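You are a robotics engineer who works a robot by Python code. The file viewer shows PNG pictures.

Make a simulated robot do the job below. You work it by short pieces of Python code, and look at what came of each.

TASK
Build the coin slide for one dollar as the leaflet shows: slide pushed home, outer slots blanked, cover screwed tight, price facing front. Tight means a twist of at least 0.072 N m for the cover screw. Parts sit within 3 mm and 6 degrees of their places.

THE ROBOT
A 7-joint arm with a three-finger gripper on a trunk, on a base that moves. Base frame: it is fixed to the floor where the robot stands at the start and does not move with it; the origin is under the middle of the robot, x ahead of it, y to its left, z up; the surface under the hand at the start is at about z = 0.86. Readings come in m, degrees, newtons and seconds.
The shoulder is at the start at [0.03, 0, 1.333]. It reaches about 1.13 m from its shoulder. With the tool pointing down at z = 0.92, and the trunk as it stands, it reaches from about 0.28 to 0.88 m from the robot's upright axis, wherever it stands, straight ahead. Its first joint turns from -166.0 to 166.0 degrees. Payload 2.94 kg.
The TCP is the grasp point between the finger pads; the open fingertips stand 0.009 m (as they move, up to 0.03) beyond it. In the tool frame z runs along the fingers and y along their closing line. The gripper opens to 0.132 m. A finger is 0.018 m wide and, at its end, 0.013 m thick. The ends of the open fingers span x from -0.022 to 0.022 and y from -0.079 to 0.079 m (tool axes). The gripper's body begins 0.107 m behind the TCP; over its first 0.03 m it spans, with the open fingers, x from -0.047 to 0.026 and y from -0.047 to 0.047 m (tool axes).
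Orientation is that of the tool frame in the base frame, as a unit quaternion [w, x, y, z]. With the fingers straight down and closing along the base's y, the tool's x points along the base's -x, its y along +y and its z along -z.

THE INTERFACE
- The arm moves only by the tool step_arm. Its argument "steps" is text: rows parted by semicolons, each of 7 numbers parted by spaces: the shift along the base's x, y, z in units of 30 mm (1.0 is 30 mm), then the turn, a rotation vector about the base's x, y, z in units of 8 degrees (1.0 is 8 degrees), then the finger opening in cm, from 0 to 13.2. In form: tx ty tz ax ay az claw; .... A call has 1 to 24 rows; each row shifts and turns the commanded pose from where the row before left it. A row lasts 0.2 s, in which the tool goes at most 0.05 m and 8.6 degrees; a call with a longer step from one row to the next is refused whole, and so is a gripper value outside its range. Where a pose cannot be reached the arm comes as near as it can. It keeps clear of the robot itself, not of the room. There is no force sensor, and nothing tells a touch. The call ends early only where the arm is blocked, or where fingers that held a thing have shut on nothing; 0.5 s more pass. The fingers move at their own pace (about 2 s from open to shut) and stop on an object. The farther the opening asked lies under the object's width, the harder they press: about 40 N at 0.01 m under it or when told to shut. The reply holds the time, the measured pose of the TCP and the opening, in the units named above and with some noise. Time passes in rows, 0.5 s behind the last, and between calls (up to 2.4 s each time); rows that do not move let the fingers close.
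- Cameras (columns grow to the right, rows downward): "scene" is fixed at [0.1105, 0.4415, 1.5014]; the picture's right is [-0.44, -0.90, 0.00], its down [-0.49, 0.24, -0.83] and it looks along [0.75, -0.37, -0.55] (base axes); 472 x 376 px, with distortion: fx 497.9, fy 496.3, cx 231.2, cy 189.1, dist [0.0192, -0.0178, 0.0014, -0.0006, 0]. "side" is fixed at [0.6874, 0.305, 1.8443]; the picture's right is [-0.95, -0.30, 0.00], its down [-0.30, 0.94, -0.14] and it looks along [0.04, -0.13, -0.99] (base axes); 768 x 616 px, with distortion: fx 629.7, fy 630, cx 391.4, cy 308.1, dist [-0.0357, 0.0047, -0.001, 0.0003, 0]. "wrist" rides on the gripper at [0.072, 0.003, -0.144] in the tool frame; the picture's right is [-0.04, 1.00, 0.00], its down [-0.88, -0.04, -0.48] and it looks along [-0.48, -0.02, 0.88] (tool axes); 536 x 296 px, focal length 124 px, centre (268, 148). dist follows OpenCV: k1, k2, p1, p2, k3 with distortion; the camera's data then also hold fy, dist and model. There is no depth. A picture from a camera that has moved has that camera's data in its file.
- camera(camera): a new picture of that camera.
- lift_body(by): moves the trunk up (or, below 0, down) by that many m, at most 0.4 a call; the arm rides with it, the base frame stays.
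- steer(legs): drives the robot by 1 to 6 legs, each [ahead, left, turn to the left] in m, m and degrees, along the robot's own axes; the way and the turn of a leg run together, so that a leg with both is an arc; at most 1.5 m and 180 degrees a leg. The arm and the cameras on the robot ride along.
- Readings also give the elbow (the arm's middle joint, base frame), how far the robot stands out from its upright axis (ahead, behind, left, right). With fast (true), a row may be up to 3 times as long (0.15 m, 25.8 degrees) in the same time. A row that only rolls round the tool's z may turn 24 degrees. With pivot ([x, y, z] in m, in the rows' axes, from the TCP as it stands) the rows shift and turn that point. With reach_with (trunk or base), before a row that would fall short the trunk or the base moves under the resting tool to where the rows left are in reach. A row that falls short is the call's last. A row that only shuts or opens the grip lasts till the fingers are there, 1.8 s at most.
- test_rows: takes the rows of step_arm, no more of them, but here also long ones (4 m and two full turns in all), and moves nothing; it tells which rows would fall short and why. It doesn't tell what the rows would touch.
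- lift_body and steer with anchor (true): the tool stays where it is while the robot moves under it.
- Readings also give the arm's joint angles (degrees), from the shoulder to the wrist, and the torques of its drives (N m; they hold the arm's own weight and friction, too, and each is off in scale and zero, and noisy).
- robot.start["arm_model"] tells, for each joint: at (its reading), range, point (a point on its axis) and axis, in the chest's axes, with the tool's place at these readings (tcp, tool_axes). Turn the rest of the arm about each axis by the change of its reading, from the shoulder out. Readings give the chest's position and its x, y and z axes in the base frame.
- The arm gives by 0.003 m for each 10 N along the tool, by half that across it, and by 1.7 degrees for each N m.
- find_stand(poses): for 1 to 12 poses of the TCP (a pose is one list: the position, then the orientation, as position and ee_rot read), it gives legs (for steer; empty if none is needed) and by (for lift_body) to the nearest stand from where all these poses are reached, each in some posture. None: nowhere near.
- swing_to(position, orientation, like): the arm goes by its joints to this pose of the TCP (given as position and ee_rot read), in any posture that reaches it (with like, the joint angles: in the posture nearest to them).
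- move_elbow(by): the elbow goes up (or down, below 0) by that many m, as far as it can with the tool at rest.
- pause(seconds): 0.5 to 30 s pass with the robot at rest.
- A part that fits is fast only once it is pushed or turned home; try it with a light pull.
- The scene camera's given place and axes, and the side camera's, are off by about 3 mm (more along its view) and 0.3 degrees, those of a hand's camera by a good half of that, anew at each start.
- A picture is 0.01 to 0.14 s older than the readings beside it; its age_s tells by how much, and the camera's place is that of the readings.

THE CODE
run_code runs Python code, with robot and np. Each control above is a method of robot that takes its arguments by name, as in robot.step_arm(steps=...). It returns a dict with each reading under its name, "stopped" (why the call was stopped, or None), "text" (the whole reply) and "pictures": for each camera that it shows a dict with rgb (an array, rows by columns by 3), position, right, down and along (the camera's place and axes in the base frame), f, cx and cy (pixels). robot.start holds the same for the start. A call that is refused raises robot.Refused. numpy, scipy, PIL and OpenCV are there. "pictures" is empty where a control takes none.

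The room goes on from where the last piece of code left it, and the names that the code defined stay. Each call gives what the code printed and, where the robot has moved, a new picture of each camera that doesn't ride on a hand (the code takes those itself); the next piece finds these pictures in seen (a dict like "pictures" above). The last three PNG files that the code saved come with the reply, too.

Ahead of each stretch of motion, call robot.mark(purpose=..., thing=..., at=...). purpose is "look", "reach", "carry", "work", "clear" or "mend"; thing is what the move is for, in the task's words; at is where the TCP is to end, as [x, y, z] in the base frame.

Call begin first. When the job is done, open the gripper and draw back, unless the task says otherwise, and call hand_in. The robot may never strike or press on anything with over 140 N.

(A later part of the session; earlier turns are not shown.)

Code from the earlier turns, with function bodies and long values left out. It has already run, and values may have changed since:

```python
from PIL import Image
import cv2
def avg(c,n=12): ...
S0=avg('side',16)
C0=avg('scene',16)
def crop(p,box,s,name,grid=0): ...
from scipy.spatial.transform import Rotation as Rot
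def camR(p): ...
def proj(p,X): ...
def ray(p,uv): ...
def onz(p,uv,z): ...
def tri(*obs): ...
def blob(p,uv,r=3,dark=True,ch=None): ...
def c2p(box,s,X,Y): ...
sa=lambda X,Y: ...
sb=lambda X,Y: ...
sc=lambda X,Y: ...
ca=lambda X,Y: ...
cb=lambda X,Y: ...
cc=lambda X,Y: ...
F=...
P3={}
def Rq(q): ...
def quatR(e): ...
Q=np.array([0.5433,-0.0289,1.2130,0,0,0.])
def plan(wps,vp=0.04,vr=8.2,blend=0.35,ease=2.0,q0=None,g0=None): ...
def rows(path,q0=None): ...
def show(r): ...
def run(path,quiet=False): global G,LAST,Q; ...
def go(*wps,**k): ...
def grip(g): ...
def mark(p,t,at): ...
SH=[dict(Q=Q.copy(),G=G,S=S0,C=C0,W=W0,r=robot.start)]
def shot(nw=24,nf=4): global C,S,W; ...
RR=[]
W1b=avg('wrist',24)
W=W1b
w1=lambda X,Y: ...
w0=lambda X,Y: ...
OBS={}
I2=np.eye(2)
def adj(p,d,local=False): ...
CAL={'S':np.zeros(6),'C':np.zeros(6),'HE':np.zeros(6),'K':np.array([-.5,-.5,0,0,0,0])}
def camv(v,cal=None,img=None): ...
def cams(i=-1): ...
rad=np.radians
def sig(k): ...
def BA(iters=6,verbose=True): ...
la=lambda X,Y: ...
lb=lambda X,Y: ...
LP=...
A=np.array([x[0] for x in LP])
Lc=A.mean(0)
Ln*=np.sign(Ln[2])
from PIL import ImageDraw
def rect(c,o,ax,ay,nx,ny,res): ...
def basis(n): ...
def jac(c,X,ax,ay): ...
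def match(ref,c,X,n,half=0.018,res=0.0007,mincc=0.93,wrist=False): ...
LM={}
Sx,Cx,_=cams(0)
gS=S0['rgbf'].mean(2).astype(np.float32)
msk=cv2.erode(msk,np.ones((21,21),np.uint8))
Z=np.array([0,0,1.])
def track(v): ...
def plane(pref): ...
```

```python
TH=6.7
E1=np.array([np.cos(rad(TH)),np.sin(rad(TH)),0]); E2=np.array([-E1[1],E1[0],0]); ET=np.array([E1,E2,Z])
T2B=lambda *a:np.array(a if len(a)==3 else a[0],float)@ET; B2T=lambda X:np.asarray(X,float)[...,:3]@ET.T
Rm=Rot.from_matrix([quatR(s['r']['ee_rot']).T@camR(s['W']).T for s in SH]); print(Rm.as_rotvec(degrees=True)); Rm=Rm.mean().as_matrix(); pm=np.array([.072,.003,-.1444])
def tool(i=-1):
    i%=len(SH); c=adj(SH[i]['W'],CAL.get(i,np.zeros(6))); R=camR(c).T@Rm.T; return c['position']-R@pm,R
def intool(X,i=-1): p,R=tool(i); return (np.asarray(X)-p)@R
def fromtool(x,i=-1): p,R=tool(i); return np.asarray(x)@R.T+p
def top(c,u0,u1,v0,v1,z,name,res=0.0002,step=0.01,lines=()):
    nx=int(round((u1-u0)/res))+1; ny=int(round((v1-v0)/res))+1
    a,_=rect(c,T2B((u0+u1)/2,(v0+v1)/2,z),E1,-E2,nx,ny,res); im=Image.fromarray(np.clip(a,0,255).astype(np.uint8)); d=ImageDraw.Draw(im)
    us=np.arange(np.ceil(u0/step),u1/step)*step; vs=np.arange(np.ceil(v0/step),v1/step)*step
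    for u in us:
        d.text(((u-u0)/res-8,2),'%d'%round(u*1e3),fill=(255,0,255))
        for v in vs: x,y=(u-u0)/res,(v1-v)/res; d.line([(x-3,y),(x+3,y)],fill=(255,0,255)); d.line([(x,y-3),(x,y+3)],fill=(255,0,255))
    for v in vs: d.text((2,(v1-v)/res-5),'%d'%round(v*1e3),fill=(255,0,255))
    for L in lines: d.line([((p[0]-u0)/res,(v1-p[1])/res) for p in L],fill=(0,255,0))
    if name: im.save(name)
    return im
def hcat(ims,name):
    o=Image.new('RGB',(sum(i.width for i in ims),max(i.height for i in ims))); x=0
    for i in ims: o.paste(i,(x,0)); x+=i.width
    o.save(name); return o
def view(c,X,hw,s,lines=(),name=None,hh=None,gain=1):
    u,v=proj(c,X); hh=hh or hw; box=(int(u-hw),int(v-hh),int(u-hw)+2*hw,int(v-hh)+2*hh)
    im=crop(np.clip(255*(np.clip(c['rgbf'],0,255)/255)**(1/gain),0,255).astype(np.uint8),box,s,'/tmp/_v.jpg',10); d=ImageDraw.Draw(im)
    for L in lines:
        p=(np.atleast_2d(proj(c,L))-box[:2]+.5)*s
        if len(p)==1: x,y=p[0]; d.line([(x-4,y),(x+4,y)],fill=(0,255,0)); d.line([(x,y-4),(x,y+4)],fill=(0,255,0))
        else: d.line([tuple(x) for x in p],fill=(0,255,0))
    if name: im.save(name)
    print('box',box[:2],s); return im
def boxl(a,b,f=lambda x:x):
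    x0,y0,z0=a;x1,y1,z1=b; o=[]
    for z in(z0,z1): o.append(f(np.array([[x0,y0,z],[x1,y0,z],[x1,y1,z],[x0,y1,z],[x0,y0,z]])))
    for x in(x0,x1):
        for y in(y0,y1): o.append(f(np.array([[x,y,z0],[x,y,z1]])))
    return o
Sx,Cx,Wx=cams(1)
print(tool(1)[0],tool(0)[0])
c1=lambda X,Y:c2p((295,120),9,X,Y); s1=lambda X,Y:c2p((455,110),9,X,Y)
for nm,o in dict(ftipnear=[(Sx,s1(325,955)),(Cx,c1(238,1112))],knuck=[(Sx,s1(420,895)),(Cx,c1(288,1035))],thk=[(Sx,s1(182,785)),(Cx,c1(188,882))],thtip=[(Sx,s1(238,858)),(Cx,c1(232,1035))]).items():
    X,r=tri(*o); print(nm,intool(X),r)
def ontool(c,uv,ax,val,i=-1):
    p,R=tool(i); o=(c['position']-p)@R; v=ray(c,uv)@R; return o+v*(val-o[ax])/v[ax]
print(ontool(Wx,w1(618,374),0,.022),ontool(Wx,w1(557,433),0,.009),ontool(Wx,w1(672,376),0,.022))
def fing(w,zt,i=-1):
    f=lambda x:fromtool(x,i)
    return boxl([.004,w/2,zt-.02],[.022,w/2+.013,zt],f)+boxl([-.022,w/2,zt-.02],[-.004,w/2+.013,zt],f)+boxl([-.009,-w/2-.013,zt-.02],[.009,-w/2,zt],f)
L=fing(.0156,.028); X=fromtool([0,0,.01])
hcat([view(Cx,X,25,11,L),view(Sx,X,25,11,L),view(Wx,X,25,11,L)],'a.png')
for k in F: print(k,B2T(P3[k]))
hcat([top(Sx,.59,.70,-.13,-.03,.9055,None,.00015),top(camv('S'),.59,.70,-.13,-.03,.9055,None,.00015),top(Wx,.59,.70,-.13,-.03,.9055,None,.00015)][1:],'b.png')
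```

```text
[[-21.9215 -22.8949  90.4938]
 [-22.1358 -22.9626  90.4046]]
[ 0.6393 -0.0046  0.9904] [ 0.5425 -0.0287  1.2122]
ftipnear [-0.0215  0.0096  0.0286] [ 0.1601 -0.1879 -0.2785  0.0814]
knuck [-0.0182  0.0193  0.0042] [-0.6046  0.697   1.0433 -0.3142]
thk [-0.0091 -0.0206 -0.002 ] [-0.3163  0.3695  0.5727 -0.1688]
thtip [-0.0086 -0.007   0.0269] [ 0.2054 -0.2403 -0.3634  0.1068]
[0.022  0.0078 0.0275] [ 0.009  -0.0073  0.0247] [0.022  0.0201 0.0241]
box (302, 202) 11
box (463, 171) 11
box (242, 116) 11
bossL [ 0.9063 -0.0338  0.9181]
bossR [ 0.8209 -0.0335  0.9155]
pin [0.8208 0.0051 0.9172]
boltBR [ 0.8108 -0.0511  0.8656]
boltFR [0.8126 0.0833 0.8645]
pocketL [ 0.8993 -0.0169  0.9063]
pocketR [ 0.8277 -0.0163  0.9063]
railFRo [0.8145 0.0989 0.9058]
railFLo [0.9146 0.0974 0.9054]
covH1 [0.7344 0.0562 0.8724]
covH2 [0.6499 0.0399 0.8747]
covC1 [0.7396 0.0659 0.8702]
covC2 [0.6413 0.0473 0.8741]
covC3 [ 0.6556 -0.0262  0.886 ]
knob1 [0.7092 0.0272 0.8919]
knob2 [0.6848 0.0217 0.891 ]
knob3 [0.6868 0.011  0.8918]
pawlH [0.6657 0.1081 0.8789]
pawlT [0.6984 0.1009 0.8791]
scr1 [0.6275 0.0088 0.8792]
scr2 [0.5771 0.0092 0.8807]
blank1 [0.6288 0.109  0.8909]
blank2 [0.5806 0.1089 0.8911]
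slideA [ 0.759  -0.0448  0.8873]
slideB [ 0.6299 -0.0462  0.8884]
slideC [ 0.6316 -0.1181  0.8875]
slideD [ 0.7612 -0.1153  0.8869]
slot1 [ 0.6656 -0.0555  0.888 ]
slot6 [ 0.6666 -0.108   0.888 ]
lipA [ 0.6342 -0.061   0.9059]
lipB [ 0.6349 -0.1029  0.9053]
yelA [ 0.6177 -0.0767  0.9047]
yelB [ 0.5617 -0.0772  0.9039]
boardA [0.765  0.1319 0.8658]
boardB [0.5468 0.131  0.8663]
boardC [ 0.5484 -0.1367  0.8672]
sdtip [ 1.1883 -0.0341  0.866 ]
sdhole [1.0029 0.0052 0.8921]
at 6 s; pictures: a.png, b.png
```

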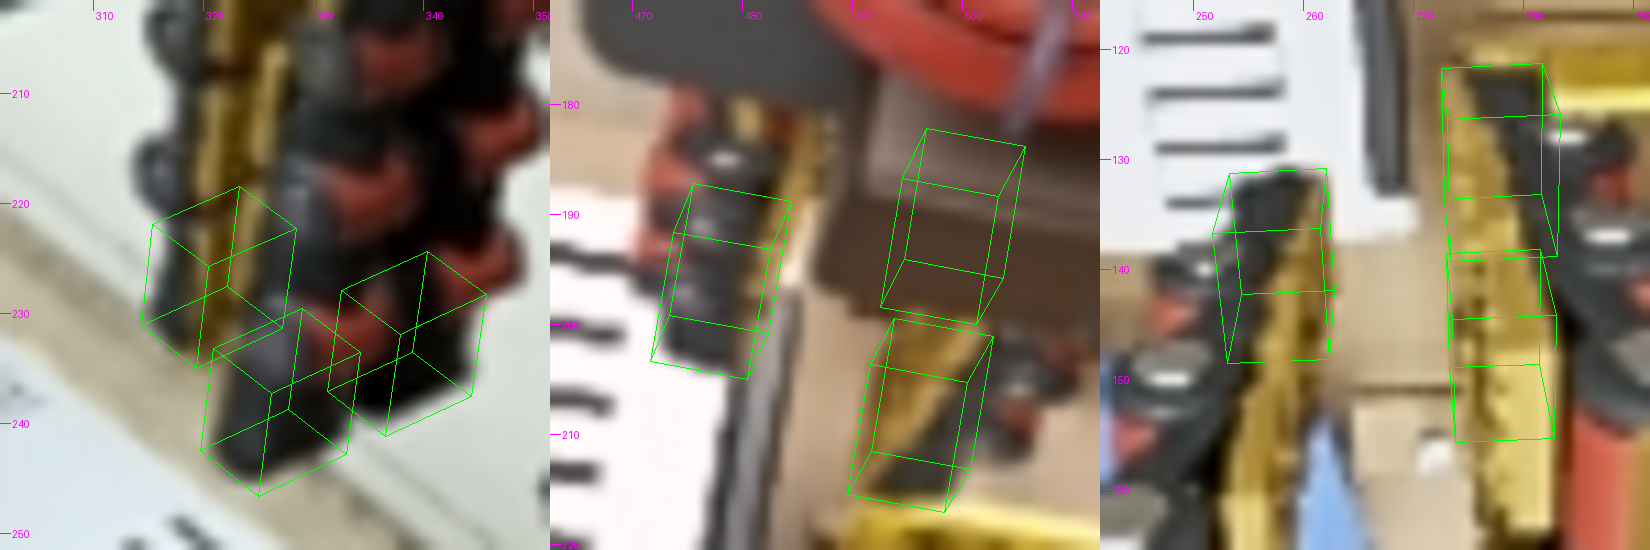

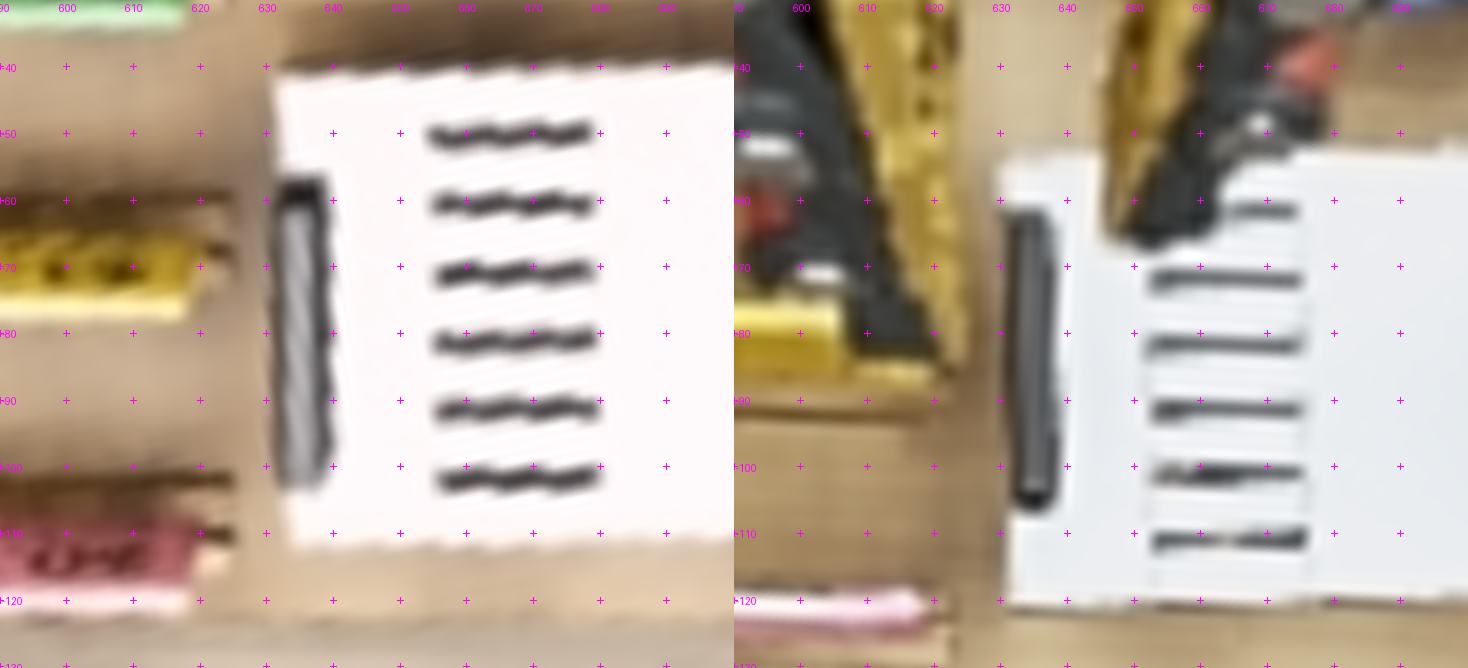

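```python
def loc(ba=True,verbose=False):
    i=len(SH)-1; CAL[i]=np.zeros(6); n=track(i)
    BA(3,False); n=track(i); BA(2,verbose)
    p,R=tool(i); global OFF,ROFF,Sx,Cx,Wx
    OFF=p-Q[:3]; ROFF=np.degrees(Rot.from_matrix(R@Rq(Q).T).as_rotvec()); Sx,Cx,Wx=cams(i)
    print('marks',n,'corr',(CAL[i][:3]*1e3).round(1),np.degrees(CAL[i][3:]).round(2),'tool(T)',B2T(p),'OFF',(OFF*1e3).round(1),'ROFF',ROFF.round(2),'read-tool',((np.array(LAST['position'])-p)*1e3).round(1))
OFF=tool(1)[0]-Q[:3]
def aim(u,v,z,yaw,tx=0,ty=0): return [*(T2B(u,v,z)-OFF),yaw,tx,ty]
t=aim(.6350,-.0770,.938,97.6); mark('reach','slide',T2B(.635,-.077,.918))
go((t,None),vp=.025); shot(); loc(verbose=True)
L=fing(.0156,.0275); X=fromtool([0,0,.03])
hcat([view(Cx,X,25,11,L),view(Sx,X,25,11,L),view(Wx,X,25,11,L)],'a.png')
crop(W,(130,40,370,210),6,'b.png',10)
```

```text
t 7.7 stop None Q [ 0.6424 -0.0028  0.9376 97.6     0.      0.    ] dpos mm [-1.8 -1.   0.2] drot [-0.09  0.08  0.1 ] w 0.0156
   J [0.4, 40.0, 27.8, 83.2, -0.1, 28.8, -98.2] T [-0.54, -32.5, -21.72, -6.01, 0.01, -0.3, -0.17] chest [0.0072, 0.0023, 1.3315]
shot 2 cam in cmd tool [ 0.0723  0.0048 -0.1443] rot [-0.03  0.    0.32]
{0: (25, 0.69), 1: (52, 0.41), 2: (20, 0.4), 'C': (144, 0.33), 'S': (167, 0.21)}
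HE (array([-0. , -1.7, -0.4]), array([ 0.15, -0.04,  0.03]))
K [-0.3552 -0.6807  0.0682]
0 (array([-0.1,  0.1, -0.4]), array([ 0.02,  0.03, -0.04]))
1 (array([ 0.7, -0.6, -0.1]), array([-0.05,  0.02,  0.06]))
2 (array([-0.6,  0.5,  0.4]), array([ 0.03, -0.06, -0.04]))
C (array([-0.6, -1.1, -0.6]), array([-0.2 ,  0.02,  0.15]))
S (array([0.7, 0.6, 2.9]), array([ 0.12,  0.14, -0.09]))
marks 20 corr [-0.6  0.5  0.4] [ 0.03 -0.06 -0.04] tool(T) [ 0.6352 -0.0779  0.9376] OFF [-2.4 -0.5  0. ] ROFF [-0.19 -0.11  0.35] read-tool [ 0.7 -0.5  0.2]
box (297, 234) 11
box (455, 186) 11
box (242, 110) 11
at 8 s; pictures: scene, side, a.png, b.png
```

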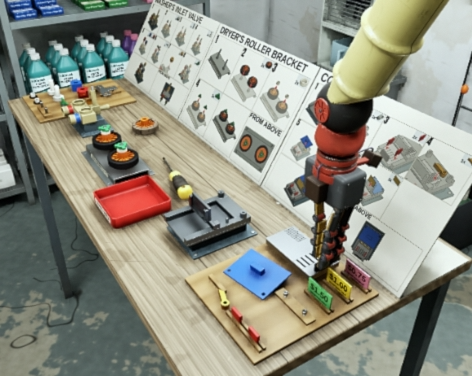

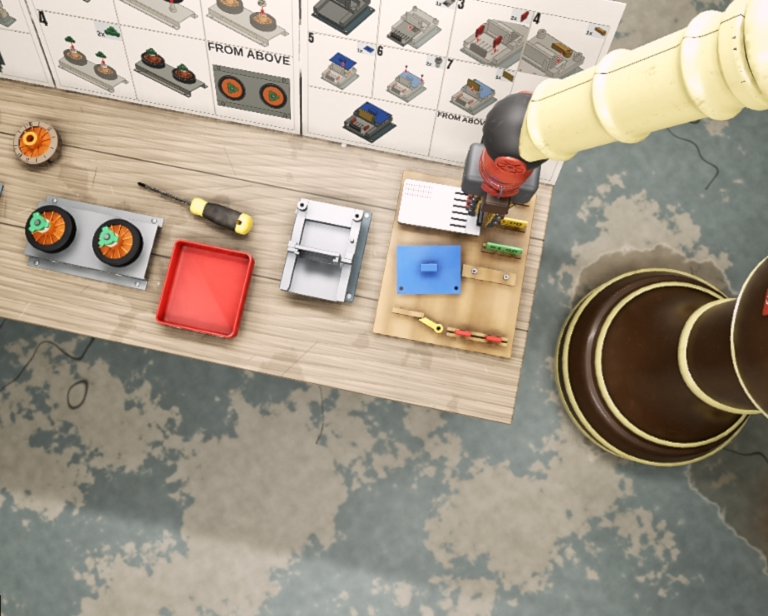

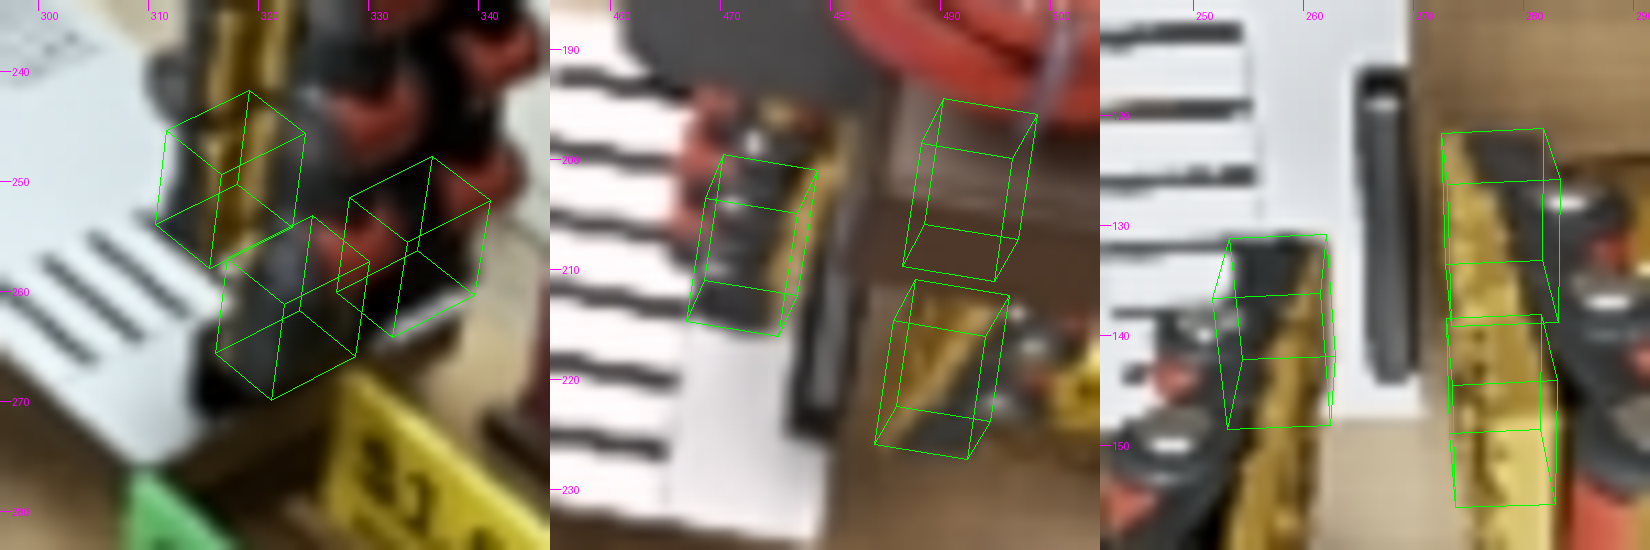

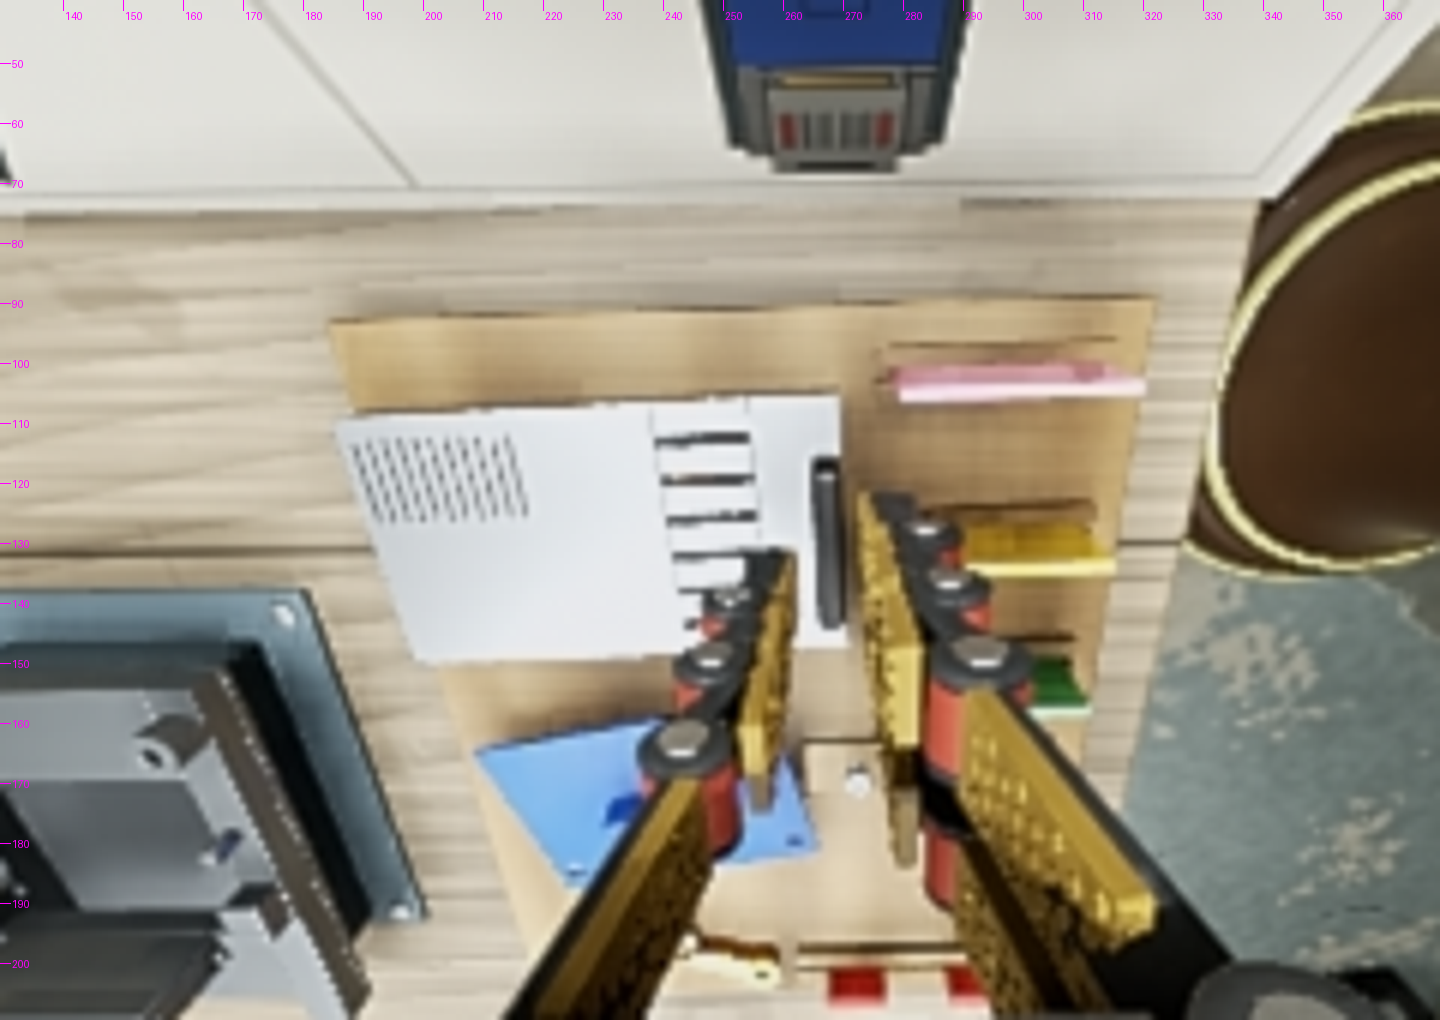

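```python
w2=lambda X,Y:c2p((130,40),6,X,Y)
for k,v in dict(slideD=(333,420),slideC=(840,395),slideB=(846,646),slideA=(417,661),boltBR=(283,612),boltFR=(401,911),bossR=(152,757),pin=(212,860),scr1=(858,783),covH1=(575,869),covH2=(794,840),pawlH=(762,973),boardC=(1156,297),yelB=(1115,567),slot6=(702,438)).items(): OBS[2,k]=(w2(*v),I2/.4)
loc()
for k in ['slideA','slideB','slideC','slideD','slot1','slot6','lipA','lipB','yelA','yelB','bossR','bossL','pin']: print(k,B2T(P3[k]))
go((aim(.6348,-.0772,.918,97.5),None),vp=.01)
shot(); loc()
X=fromtool([0,0,.03]); i1=hcat([view(Cx,X,30,9),view(Sx,X,30,9),view(Wx,X,30,9)],'a.png')
print('yellow plate change',np.abs(S['rgbf'][215:235,505:530]-S0['rgbf'][215:235,505:530]).mean())
```

```text
marks 20 corr [-0.6  0.5  0.4] [ 0.04 -0.05 -0.04] tool(T) [ 0.6352 -0.0779  0.9376] OFF [-2.4 -0.5  0. ] ROFF [-0.19 -0.11  0.35] read-tool [ 0.7 -0.5  0.2]
slideA [ 0.7595 -0.045   0.8869]
slideB [ 0.6306 -0.0467  0.8874]
slideC [ 0.6319 -0.1184  0.887 ]
slideD [ 0.7615 -0.1154  0.8864]
slot1 [ 0.6661 -0.0557  0.8874]
slot6 [ 0.6671 -0.1085  0.8872]
lipA [ 0.6346 -0.0613  0.9053]
lipB [ 0.6353 -0.1032  0.9047]
yelA [ 0.6181 -0.0771  0.9041]
yelB [ 0.562  -0.0775  0.9034]
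bossR [ 0.8212 -0.0333  0.9159]
bossL [ 0.907  -0.034   0.9175]
pin [0.8212 0.005  0.9163]
t 8.8 stop None Q [ 0.6419 -0.0021  0.918  97.5     0.      0.    ] dpos mm [-2.3  0.2 -0.1] drot [-0.09  0.08  0.2 ] w 0.0156
   J [0.3, 41.9, 28.3, 82.0, -0.1, 27.5, -98.1] T [-0.17, -32.89, -21.7, -5.52, 0.05, -0.36, -0.2] chest [0.0075, 0.0022, 1.3315]
shot 3 cam in cmd tool [ 0.0714  0.0054 -0.1454] rot [0.03 0.05 0.3 ]
marks 15 corr [ 0.2 -0.1 -0.4] [ 0.   -0.02  0.04] tool(T) [ 0.6346 -0.077   0.9184] OFF [-2.7 -0.4  0.4] ROFF [-0.17 -0.03  0.41] read-tool [ 0.4  0.5 -0.5]
box (290, 237) 9
box (449, 185) 9
box (237, 105) 9
yellow plate change 6.704708
at 9 s; pictures: scene, side, a.png
```

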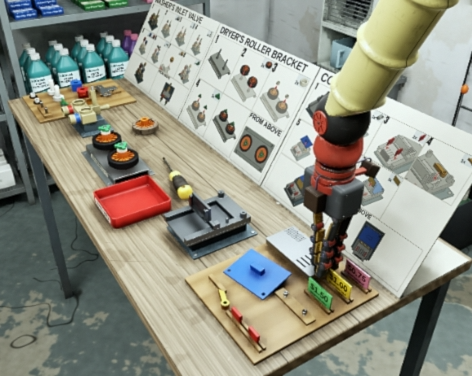

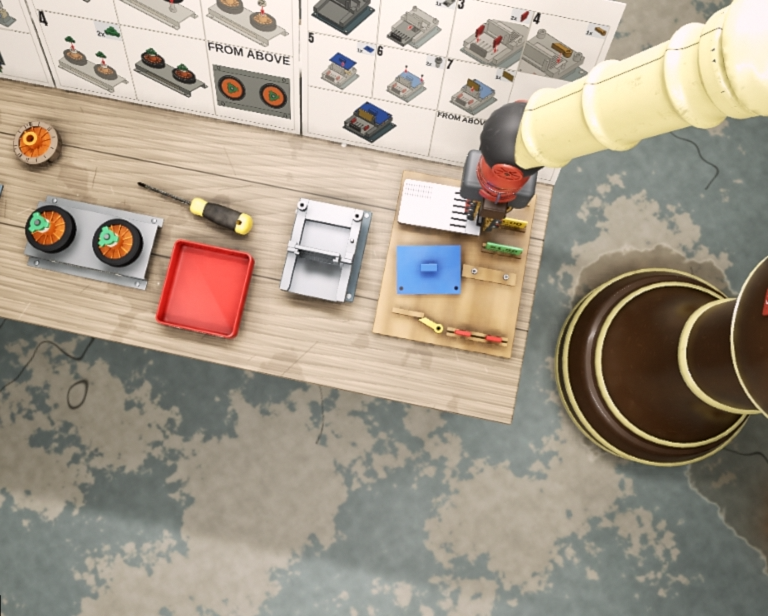

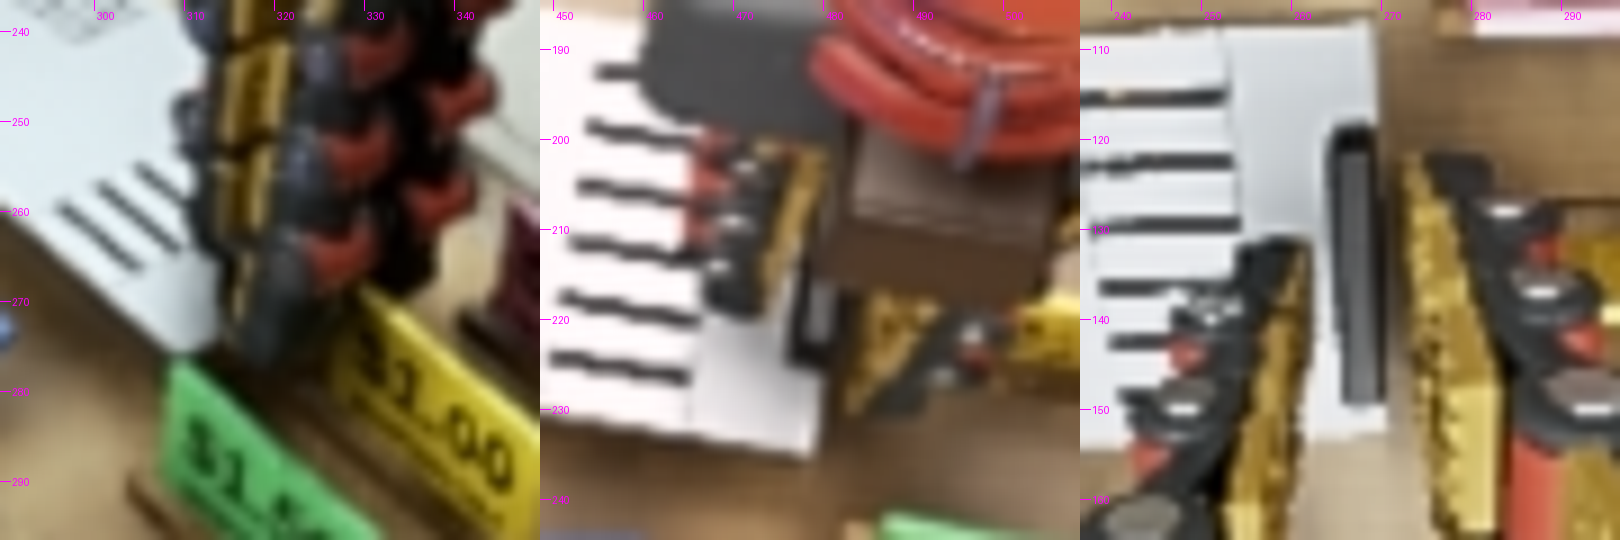

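```python
grip(0); shot(); loc()
X=fromtool([0,0,.03]); hcat([view(Cx,X,30,9),view(Sx,X,30,9),view(Wx,X,30,9)],'a.png')
t=aim(.640,-.075,1.005,97.5); mark('carry','slide',t)
go((aim(.6352,-.0772,.945,97.5),None,.012),(t,None,.025)); shot(); loc()
X=fromtool([0,-.06,.03]); hcat([view(Cx,X,55,5),view(Sx,X,55,5),view(Wx,X,55,5)],'b.png')
hcat([crop(SH[-2]['W'],(170,95,290,170),7,'/tmp/x.jpg',10),crop(W,(170,95,290,170),7,'/tmp/x.jpg',10)],'c.png')
```

```text
t 9.9 stop None Q [ 0.6419 -0.0021  0.918  97.5     0.      0.    ] dpos mm [-2.5  0.6  0.2] drot [-0.09  0.08 -0.21] w 0.0081
   J [0.3, 41.8, 28.3, 82.1, -0.2, 27.5, -97.4] T [-0.12, -32.6, -21.79, -5.51, 0.04, -0.23, -0.14] chest [0.0074, 0.0022, 1.3315]
shot 4 cam in cmd tool [ 0.0714  0.0062 -0.1462] rot [-0.02  0.02 -0.29]
marks 14 corr [ 0.2  0.4 -0.5] [0.02 0.03 0.09] tool(T) [ 0.6345 -0.0766  0.9191] OFF [-2.8  0.   1.1] ROFF [-0.2  -0.02 -0.13] read-tool [ 0.3  0.6 -0.9]
box (290, 237) 9
box (449, 186) 9
box (237, 105) 9
t 11.7 stop None Q [ 0.6472  0.0002  1.0039 97.5     0.      0.    ] dpos mm [-0.5 -1.1  0.9] drot [-0.18  0.31 -0.21] w 0.0081
   J [0.1, 34.4, 25.8, 85.1, -0.2, 34.8, -97.3] T [0.09, -33.66, -23.96, -7.96, 0.09, -0.4, -0.21] chest [0.0077, 0.0014, 1.3323]
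shot 5 cam in cmd tool [ 0.073   0.0033 -0.1454] rot [ 0.    0.31 -0.35]
marks 38 corr [-0.7  0.6 -0. ] [-0.05  0.09  0.13] tool(T) [ 0.6411 -0.0762  1.0046] OFF [-1.6 -1.1  0.7] ROFF [-0.24  0.33 -0.15] read-tool [1.1 0.  0.2]
box (245, 156) 5
box (387, 136) 5
box (173, 82) 5
at 12 s; pictures: scene, side, a.png, b.png, c.png
```

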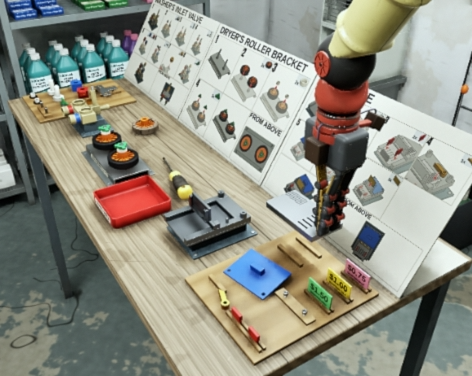

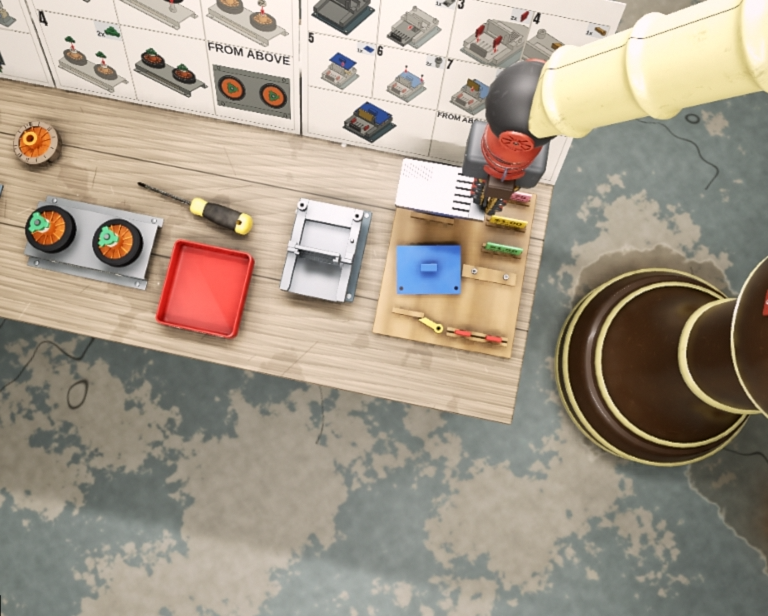

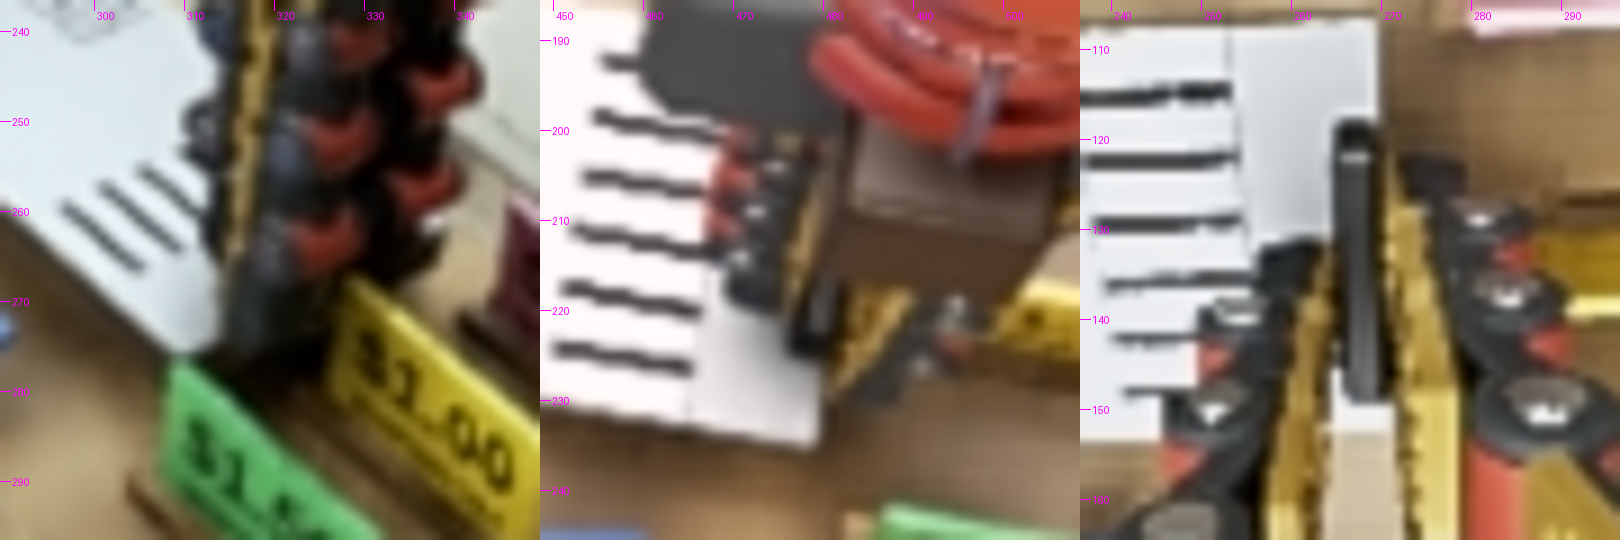

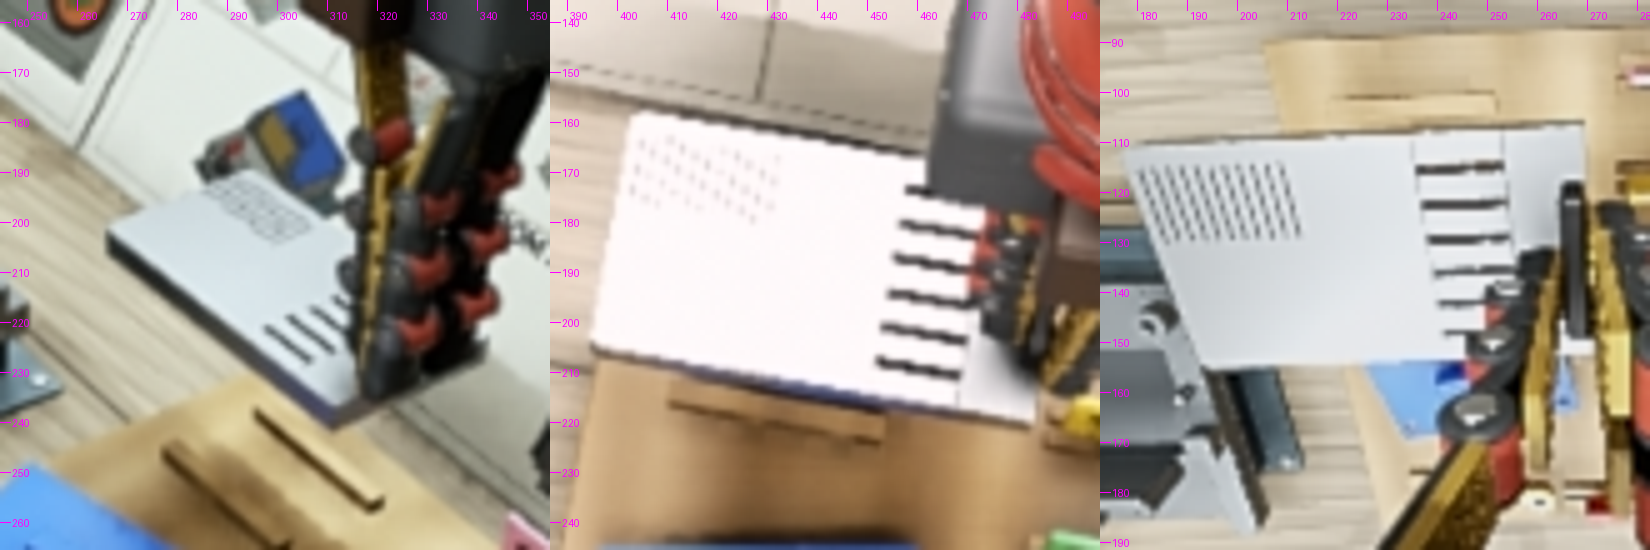

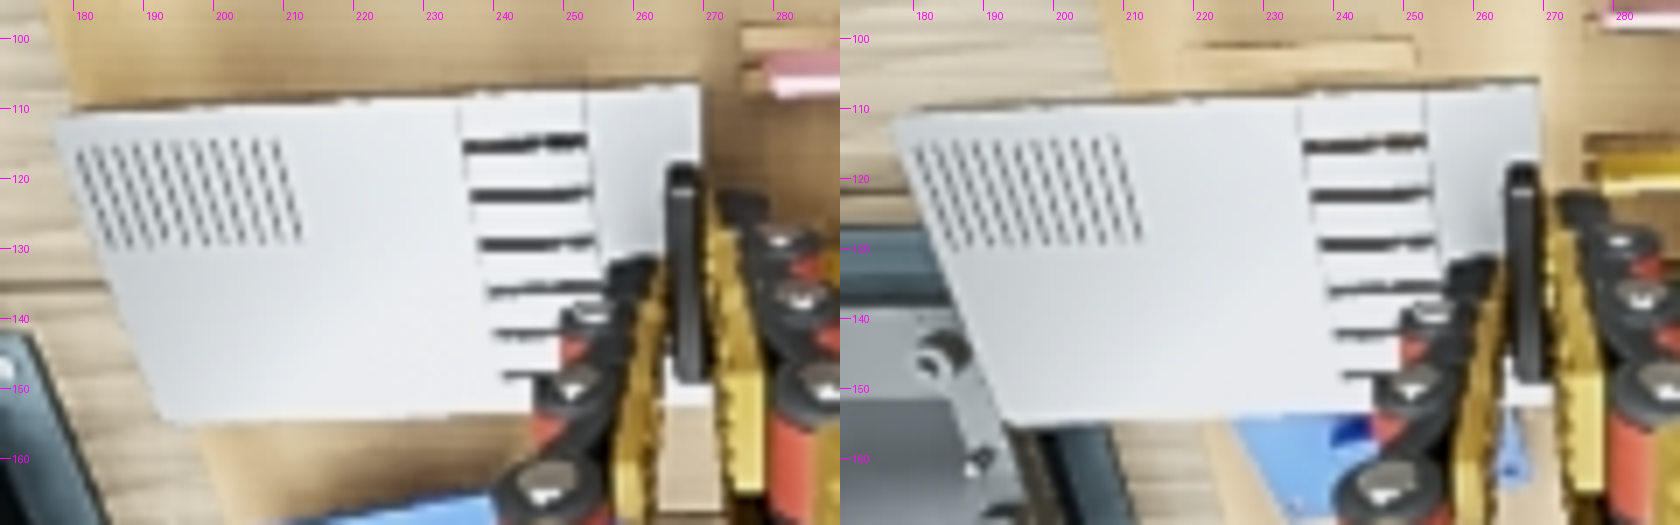

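```python
q=lambda box,s,off:(lambda X,Y:c2p(box,s,X-off,Y))
fc,fs,fw=q((245,156),5,0),q((387,136),5,550),q((170,95),7,840)
for k,o in dict(A=[(Cx,fc(105,231)),(Sx,fs(591,343)),(Wx,fw(1003,425))],D=[(Cx,fc(247,168)),(Sx,fs(632,112)),(Wx,fw(892,116))],B=[(Cx,fc(333,410)),(Sx,fs(1035,424))]).items():
    X,r=tri(*o); print(k,intool(X),r.round(1),'before',intool(P3['slide'+k],4))
print('C',intool(P3['slideC'],4))
mark('carry','slide',Q[:3]+[.15,.08,0])
r=robot.steer(legs=[[0.15,0.08,0]]); LAST=r; print(r['text'])
Q[:3]=r['position']; Q[3]+=r['robot x, y, heading'][2]-0.1
shot(); loc()
X=fromtool([0,-.06,.03]); hcat([view(Cx,X,55,5),view(Sx,X,55,5),view(Wx,X,55,5)],'b.png')
crop(W,(130,40,370,210),6,'a.png',10)
```

```text
A [-0.0302 -0.1246  0.032 ] [-0.  -0.8 -0.3  0.1  0.7 -0.3] before [-0.0305 -0.1252  0.0318]
D [ 0.0407 -0.1252  0.0328] [ 0.8  0.4 -0.3  0.  -0.2  0.3] before [ 0.0399 -0.1263  0.0325]
B [-0.0312  0.005   0.032 ] [ 0.3 -0.1 -0.2  0.2] before [-0.0302  0.0037  0.0312]
C [0.0414 0.0032 0.0319]
t: 14.3
position: [0.7934, 0.0814, 1.0044]
ee_rot: [0.001, 0.751, -0.66, 0.0]
gripper_width: 0.0081
joint angles: [0.2, 34.1, 26.0, 85.5, 0.1, 34.2, -97.6]
joint torques: [-0.25, -32.33, -24.01, -8.38, 0.01, -0.37, -0.17]
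elbow: [0.5197, 0.08, 1.5939]
trunk travel left (down, up): [-0.397, 0.143]
robot x, y, heading: [0.1464, 0.0772, 0.2]
stands out: [0.697, 0.293, 0.277, 0.27]
chest position: [0.1566, 0.0814, 1.3319]
chest axes: [[1.0, 0.0012, -0.0058], [-0.0012, 1.0, -0.0013], [0.0058, 0.0013, 1.0]]
shot 6 cam in cmd tool [ 0.0729  0.0031 -0.1447] rot [ 0.03  0.03 -0.24]
marks 31 corr [0.  0.5 0.1] [ 0.06 -0.01  0.01] tool(T) [ 0.7978 -0.0124  1.0046] OFF [ 0.4 -0.7  0.2] ROFF [-0.11 -0.04 -0.15] read-tool [-0.4  0.7 -0.2]
box (168, 127) 5
box (271, 158) 5
box (173, 82) 5
at 14 s; pictures: scene, side, b.png, a.png
```

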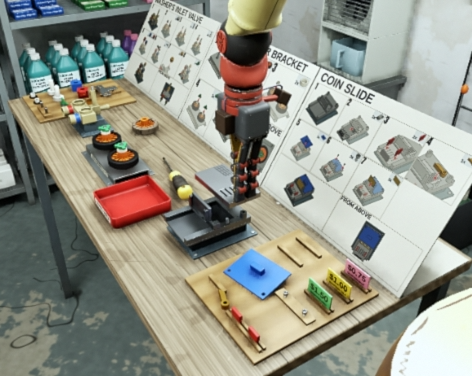

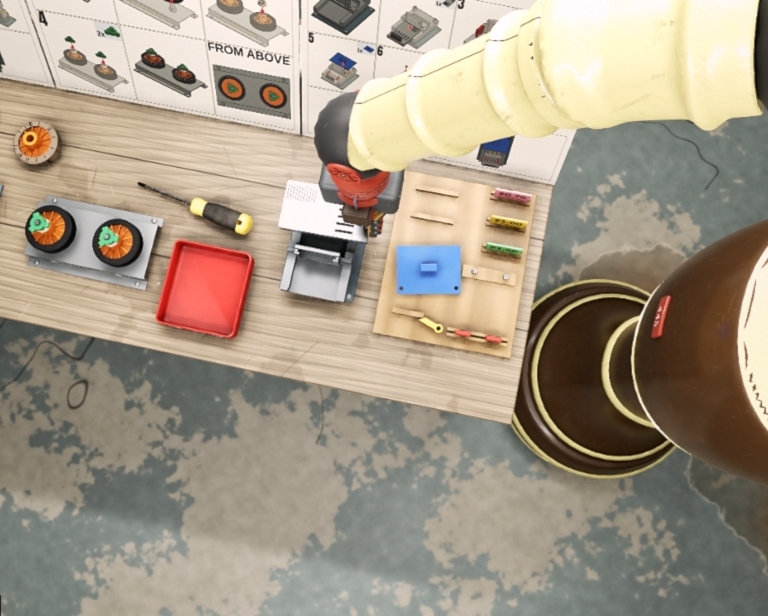

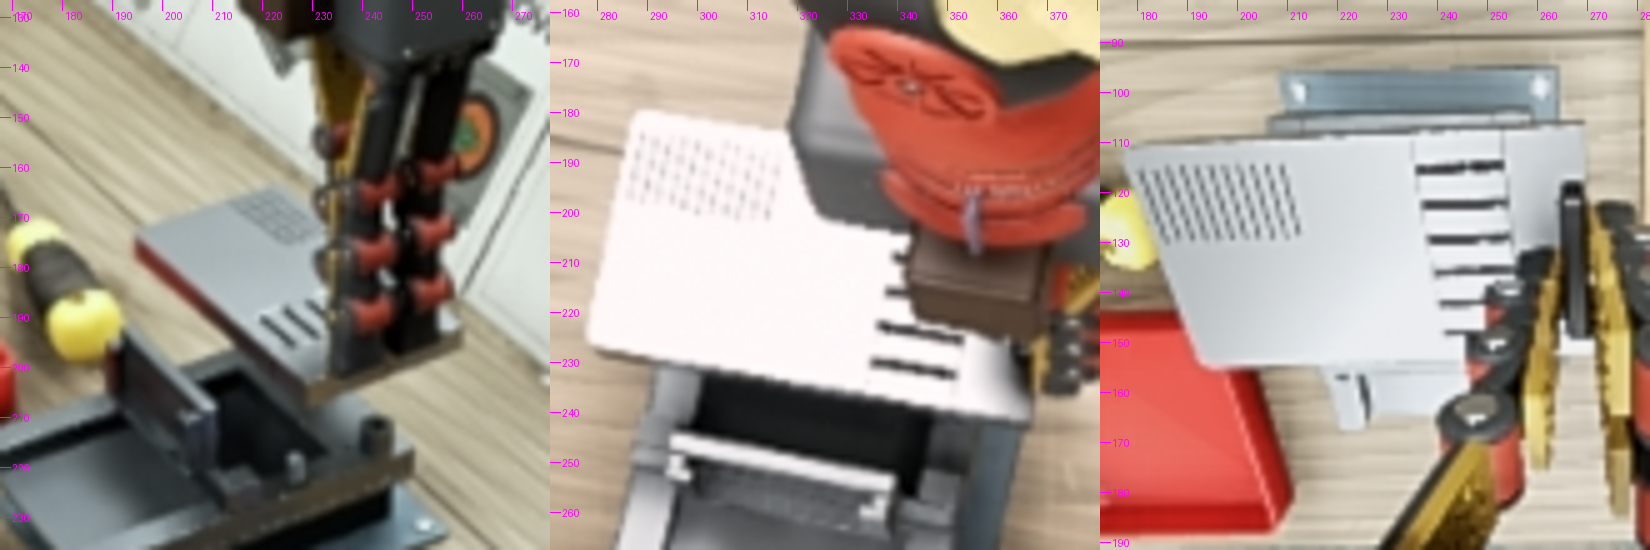

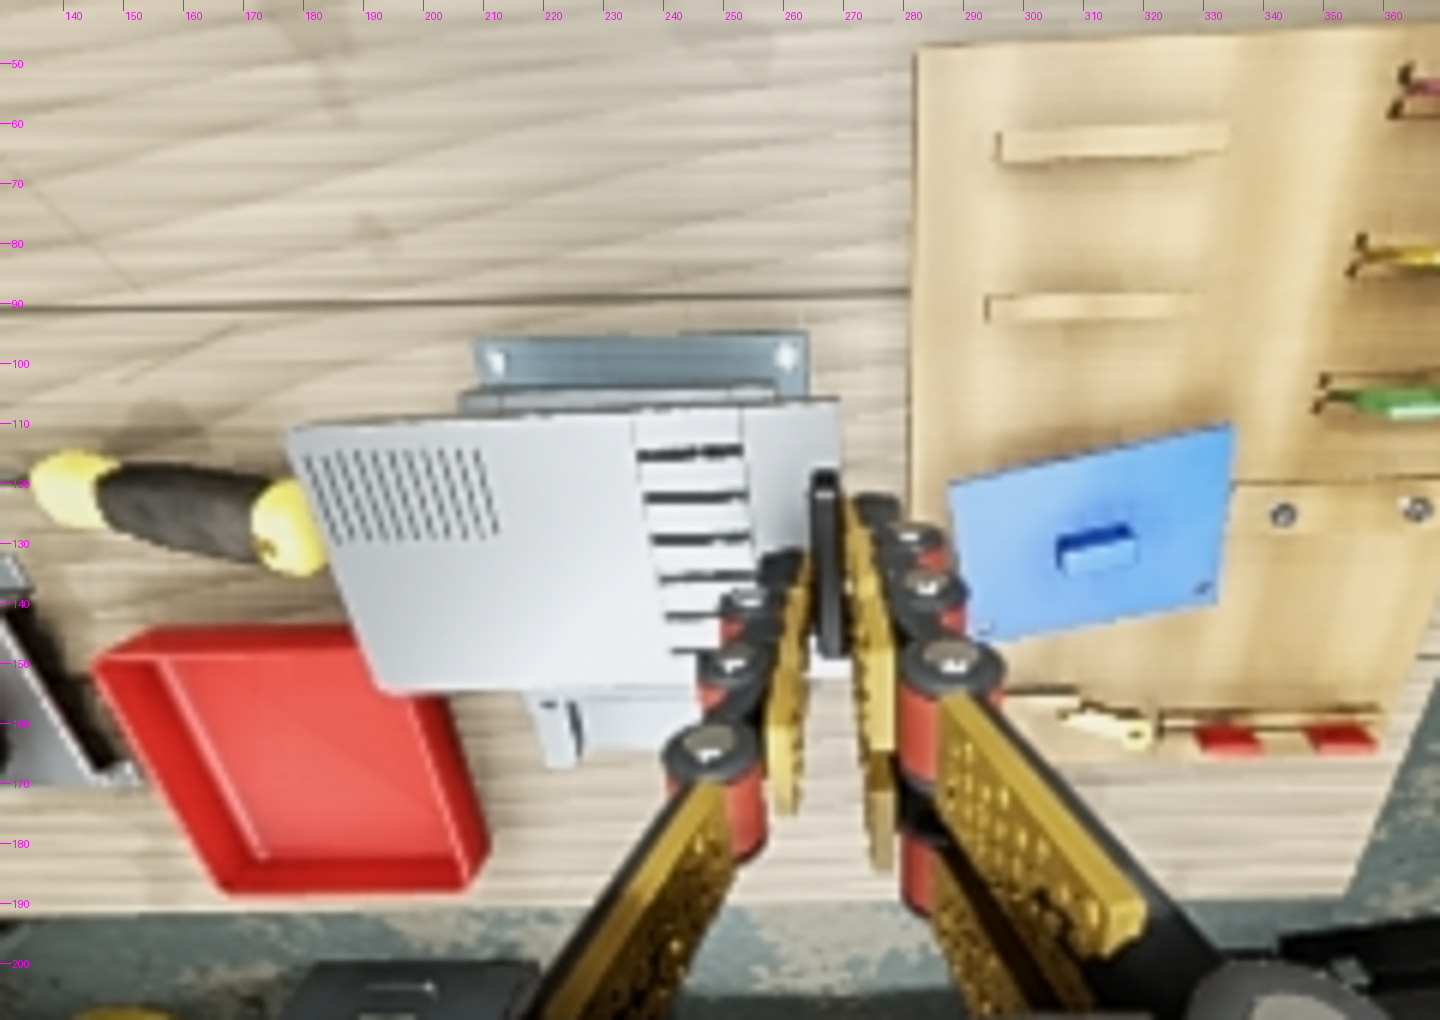

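```python
for k,v in dict(boltBR=(785,355),covC3=(1235,423),covC2=(1216,602),covH1=(987,630),covH2=(1204,587),scr1=(1284,515),scr2=(1418,509),pawlH=(1137,737)).items(): OBS[6,k]=(w2(*v),I2/.4)
OBS[6,'covC4']=(w2(948,483),I2/.4); OBS[2,'covC4']=(w2(474,748),I2/.4); OBS[1,'covC4']=(w1(293,562),I2/.4); OBS['S','covC4']=(sb(159,485),I2/.4); OBS['C','covC4']=(ca(911,885),I2/.4); P3['covC4']=onz(camv('S'),sb(159,485),.88)
loc(verbose=True)
for k in ['covC1','covC2','covC3','covC4','covH1','covH2','bossL','bossR','pin','pocketL','pocketR','railFRo','railFLo']: print(k,B2T(P3[k]))
top(camv('S'),.79,.94,-.06,.115,.906,'a.png',.00015)
tb=lambda x:np.asarray(x)@ET
L=boxl([.828,-.0165,.896],[.900,.098,.906],tb)+boxl([.814,-.043,.891],[.914,.098,.906],tb)
view(camv('C'),T2B(.864,.03,.906),52,12,L,'b.png',hh=40,gain=1.5)
L=boxl([-.0308,-.1255,.0318],[.0412,.0045,.0418],lambda x:fromtool(x,5)); s5,c5,w5=cams(5)
view(c5,fromtool([0,-.06,.03],5),42,12,L,'c.png',hh=32,gain=1.5)
```

```text
{0: (25, 0.71), 1: (53, 0.54), 2: (36, 0.45), 3: (15, 0.57), 4: (14, 0.54), 5: (38, 0.48), 6: (40, 0.53), 'C': (145, 0.35), 'S': (178, 0.23)}
HE (array([-0.3, -1.5, -0.2]), array([ 0.06, -0.01,  0.04]))
K [-0.4696 -0.4939  0.0444]
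0 (array([-0.2,  0.1, -0.6]), array([ 0.01,  0.03, -0.08]))
1 (array([ 0.7, -0.9,  0.3]), array([-0.05,  0.01, -0.  ]))
2 (array([-0.5,  0.1,  0.8]), array([ 0.06, -0.05, -0.11]))
3 (array([ 0.3, -0.5, -0.2]), array([-0.  , -0.05, -0.02]))
4 (array([ 0.3,  0.1, -0.5]), array([0.02, 0.01, 0.06]))
5 (array([-0.7,  0.5, -0. ]), array([-0.07,  0.08,  0.13]))
6 (array([0.1, 0.6, 0.2]), array([ 0.06,  0.  , -0.  ]))
C (array([ 0.7, -0.8, -0.5]), array([-0.19,  0.04,  0.08]))
S (array([1.4, 0.4, 2.5]), array([ 0.12,  0.15, -0.16]))
marks 31 corr [0.1 0.6 0.2] [ 0.06  0.   -0.  ] tool(T) [ 0.7978 -0.0124  1.0047] OFF [ 0.4 -0.6  0.3] ROFF [-0.12 -0.03 -0.16] read-tool [-0.4  0.6 -0.3]
covC1 [0.7402 0.0655 0.87  ]
covC2 [0.6421 0.0469 0.8735]
covC3 [ 0.6565 -0.0269  0.885 ]
covC4 [ 0.7546 -0.0078  0.8811]
covH1 [0.735  0.0558 0.8722]
covH2 [0.6504 0.0395 0.8749]
bossL [ 0.9069 -0.0344  0.9179]
bossR [ 0.8212 -0.0336  0.9164]
pin [0.8213 0.0047 0.9168]
pocketL [ 0.9    -0.0175  0.9061]
pocketR [ 0.8283 -0.0169  0.9062]
railFRo [0.8153 0.0984 0.9056]
railFLo [0.9154 0.0969 0.9052]
box (152, 175) 12
box (258, 179) 12
at 14 s; pictures: a.png, b.png, c.png
```

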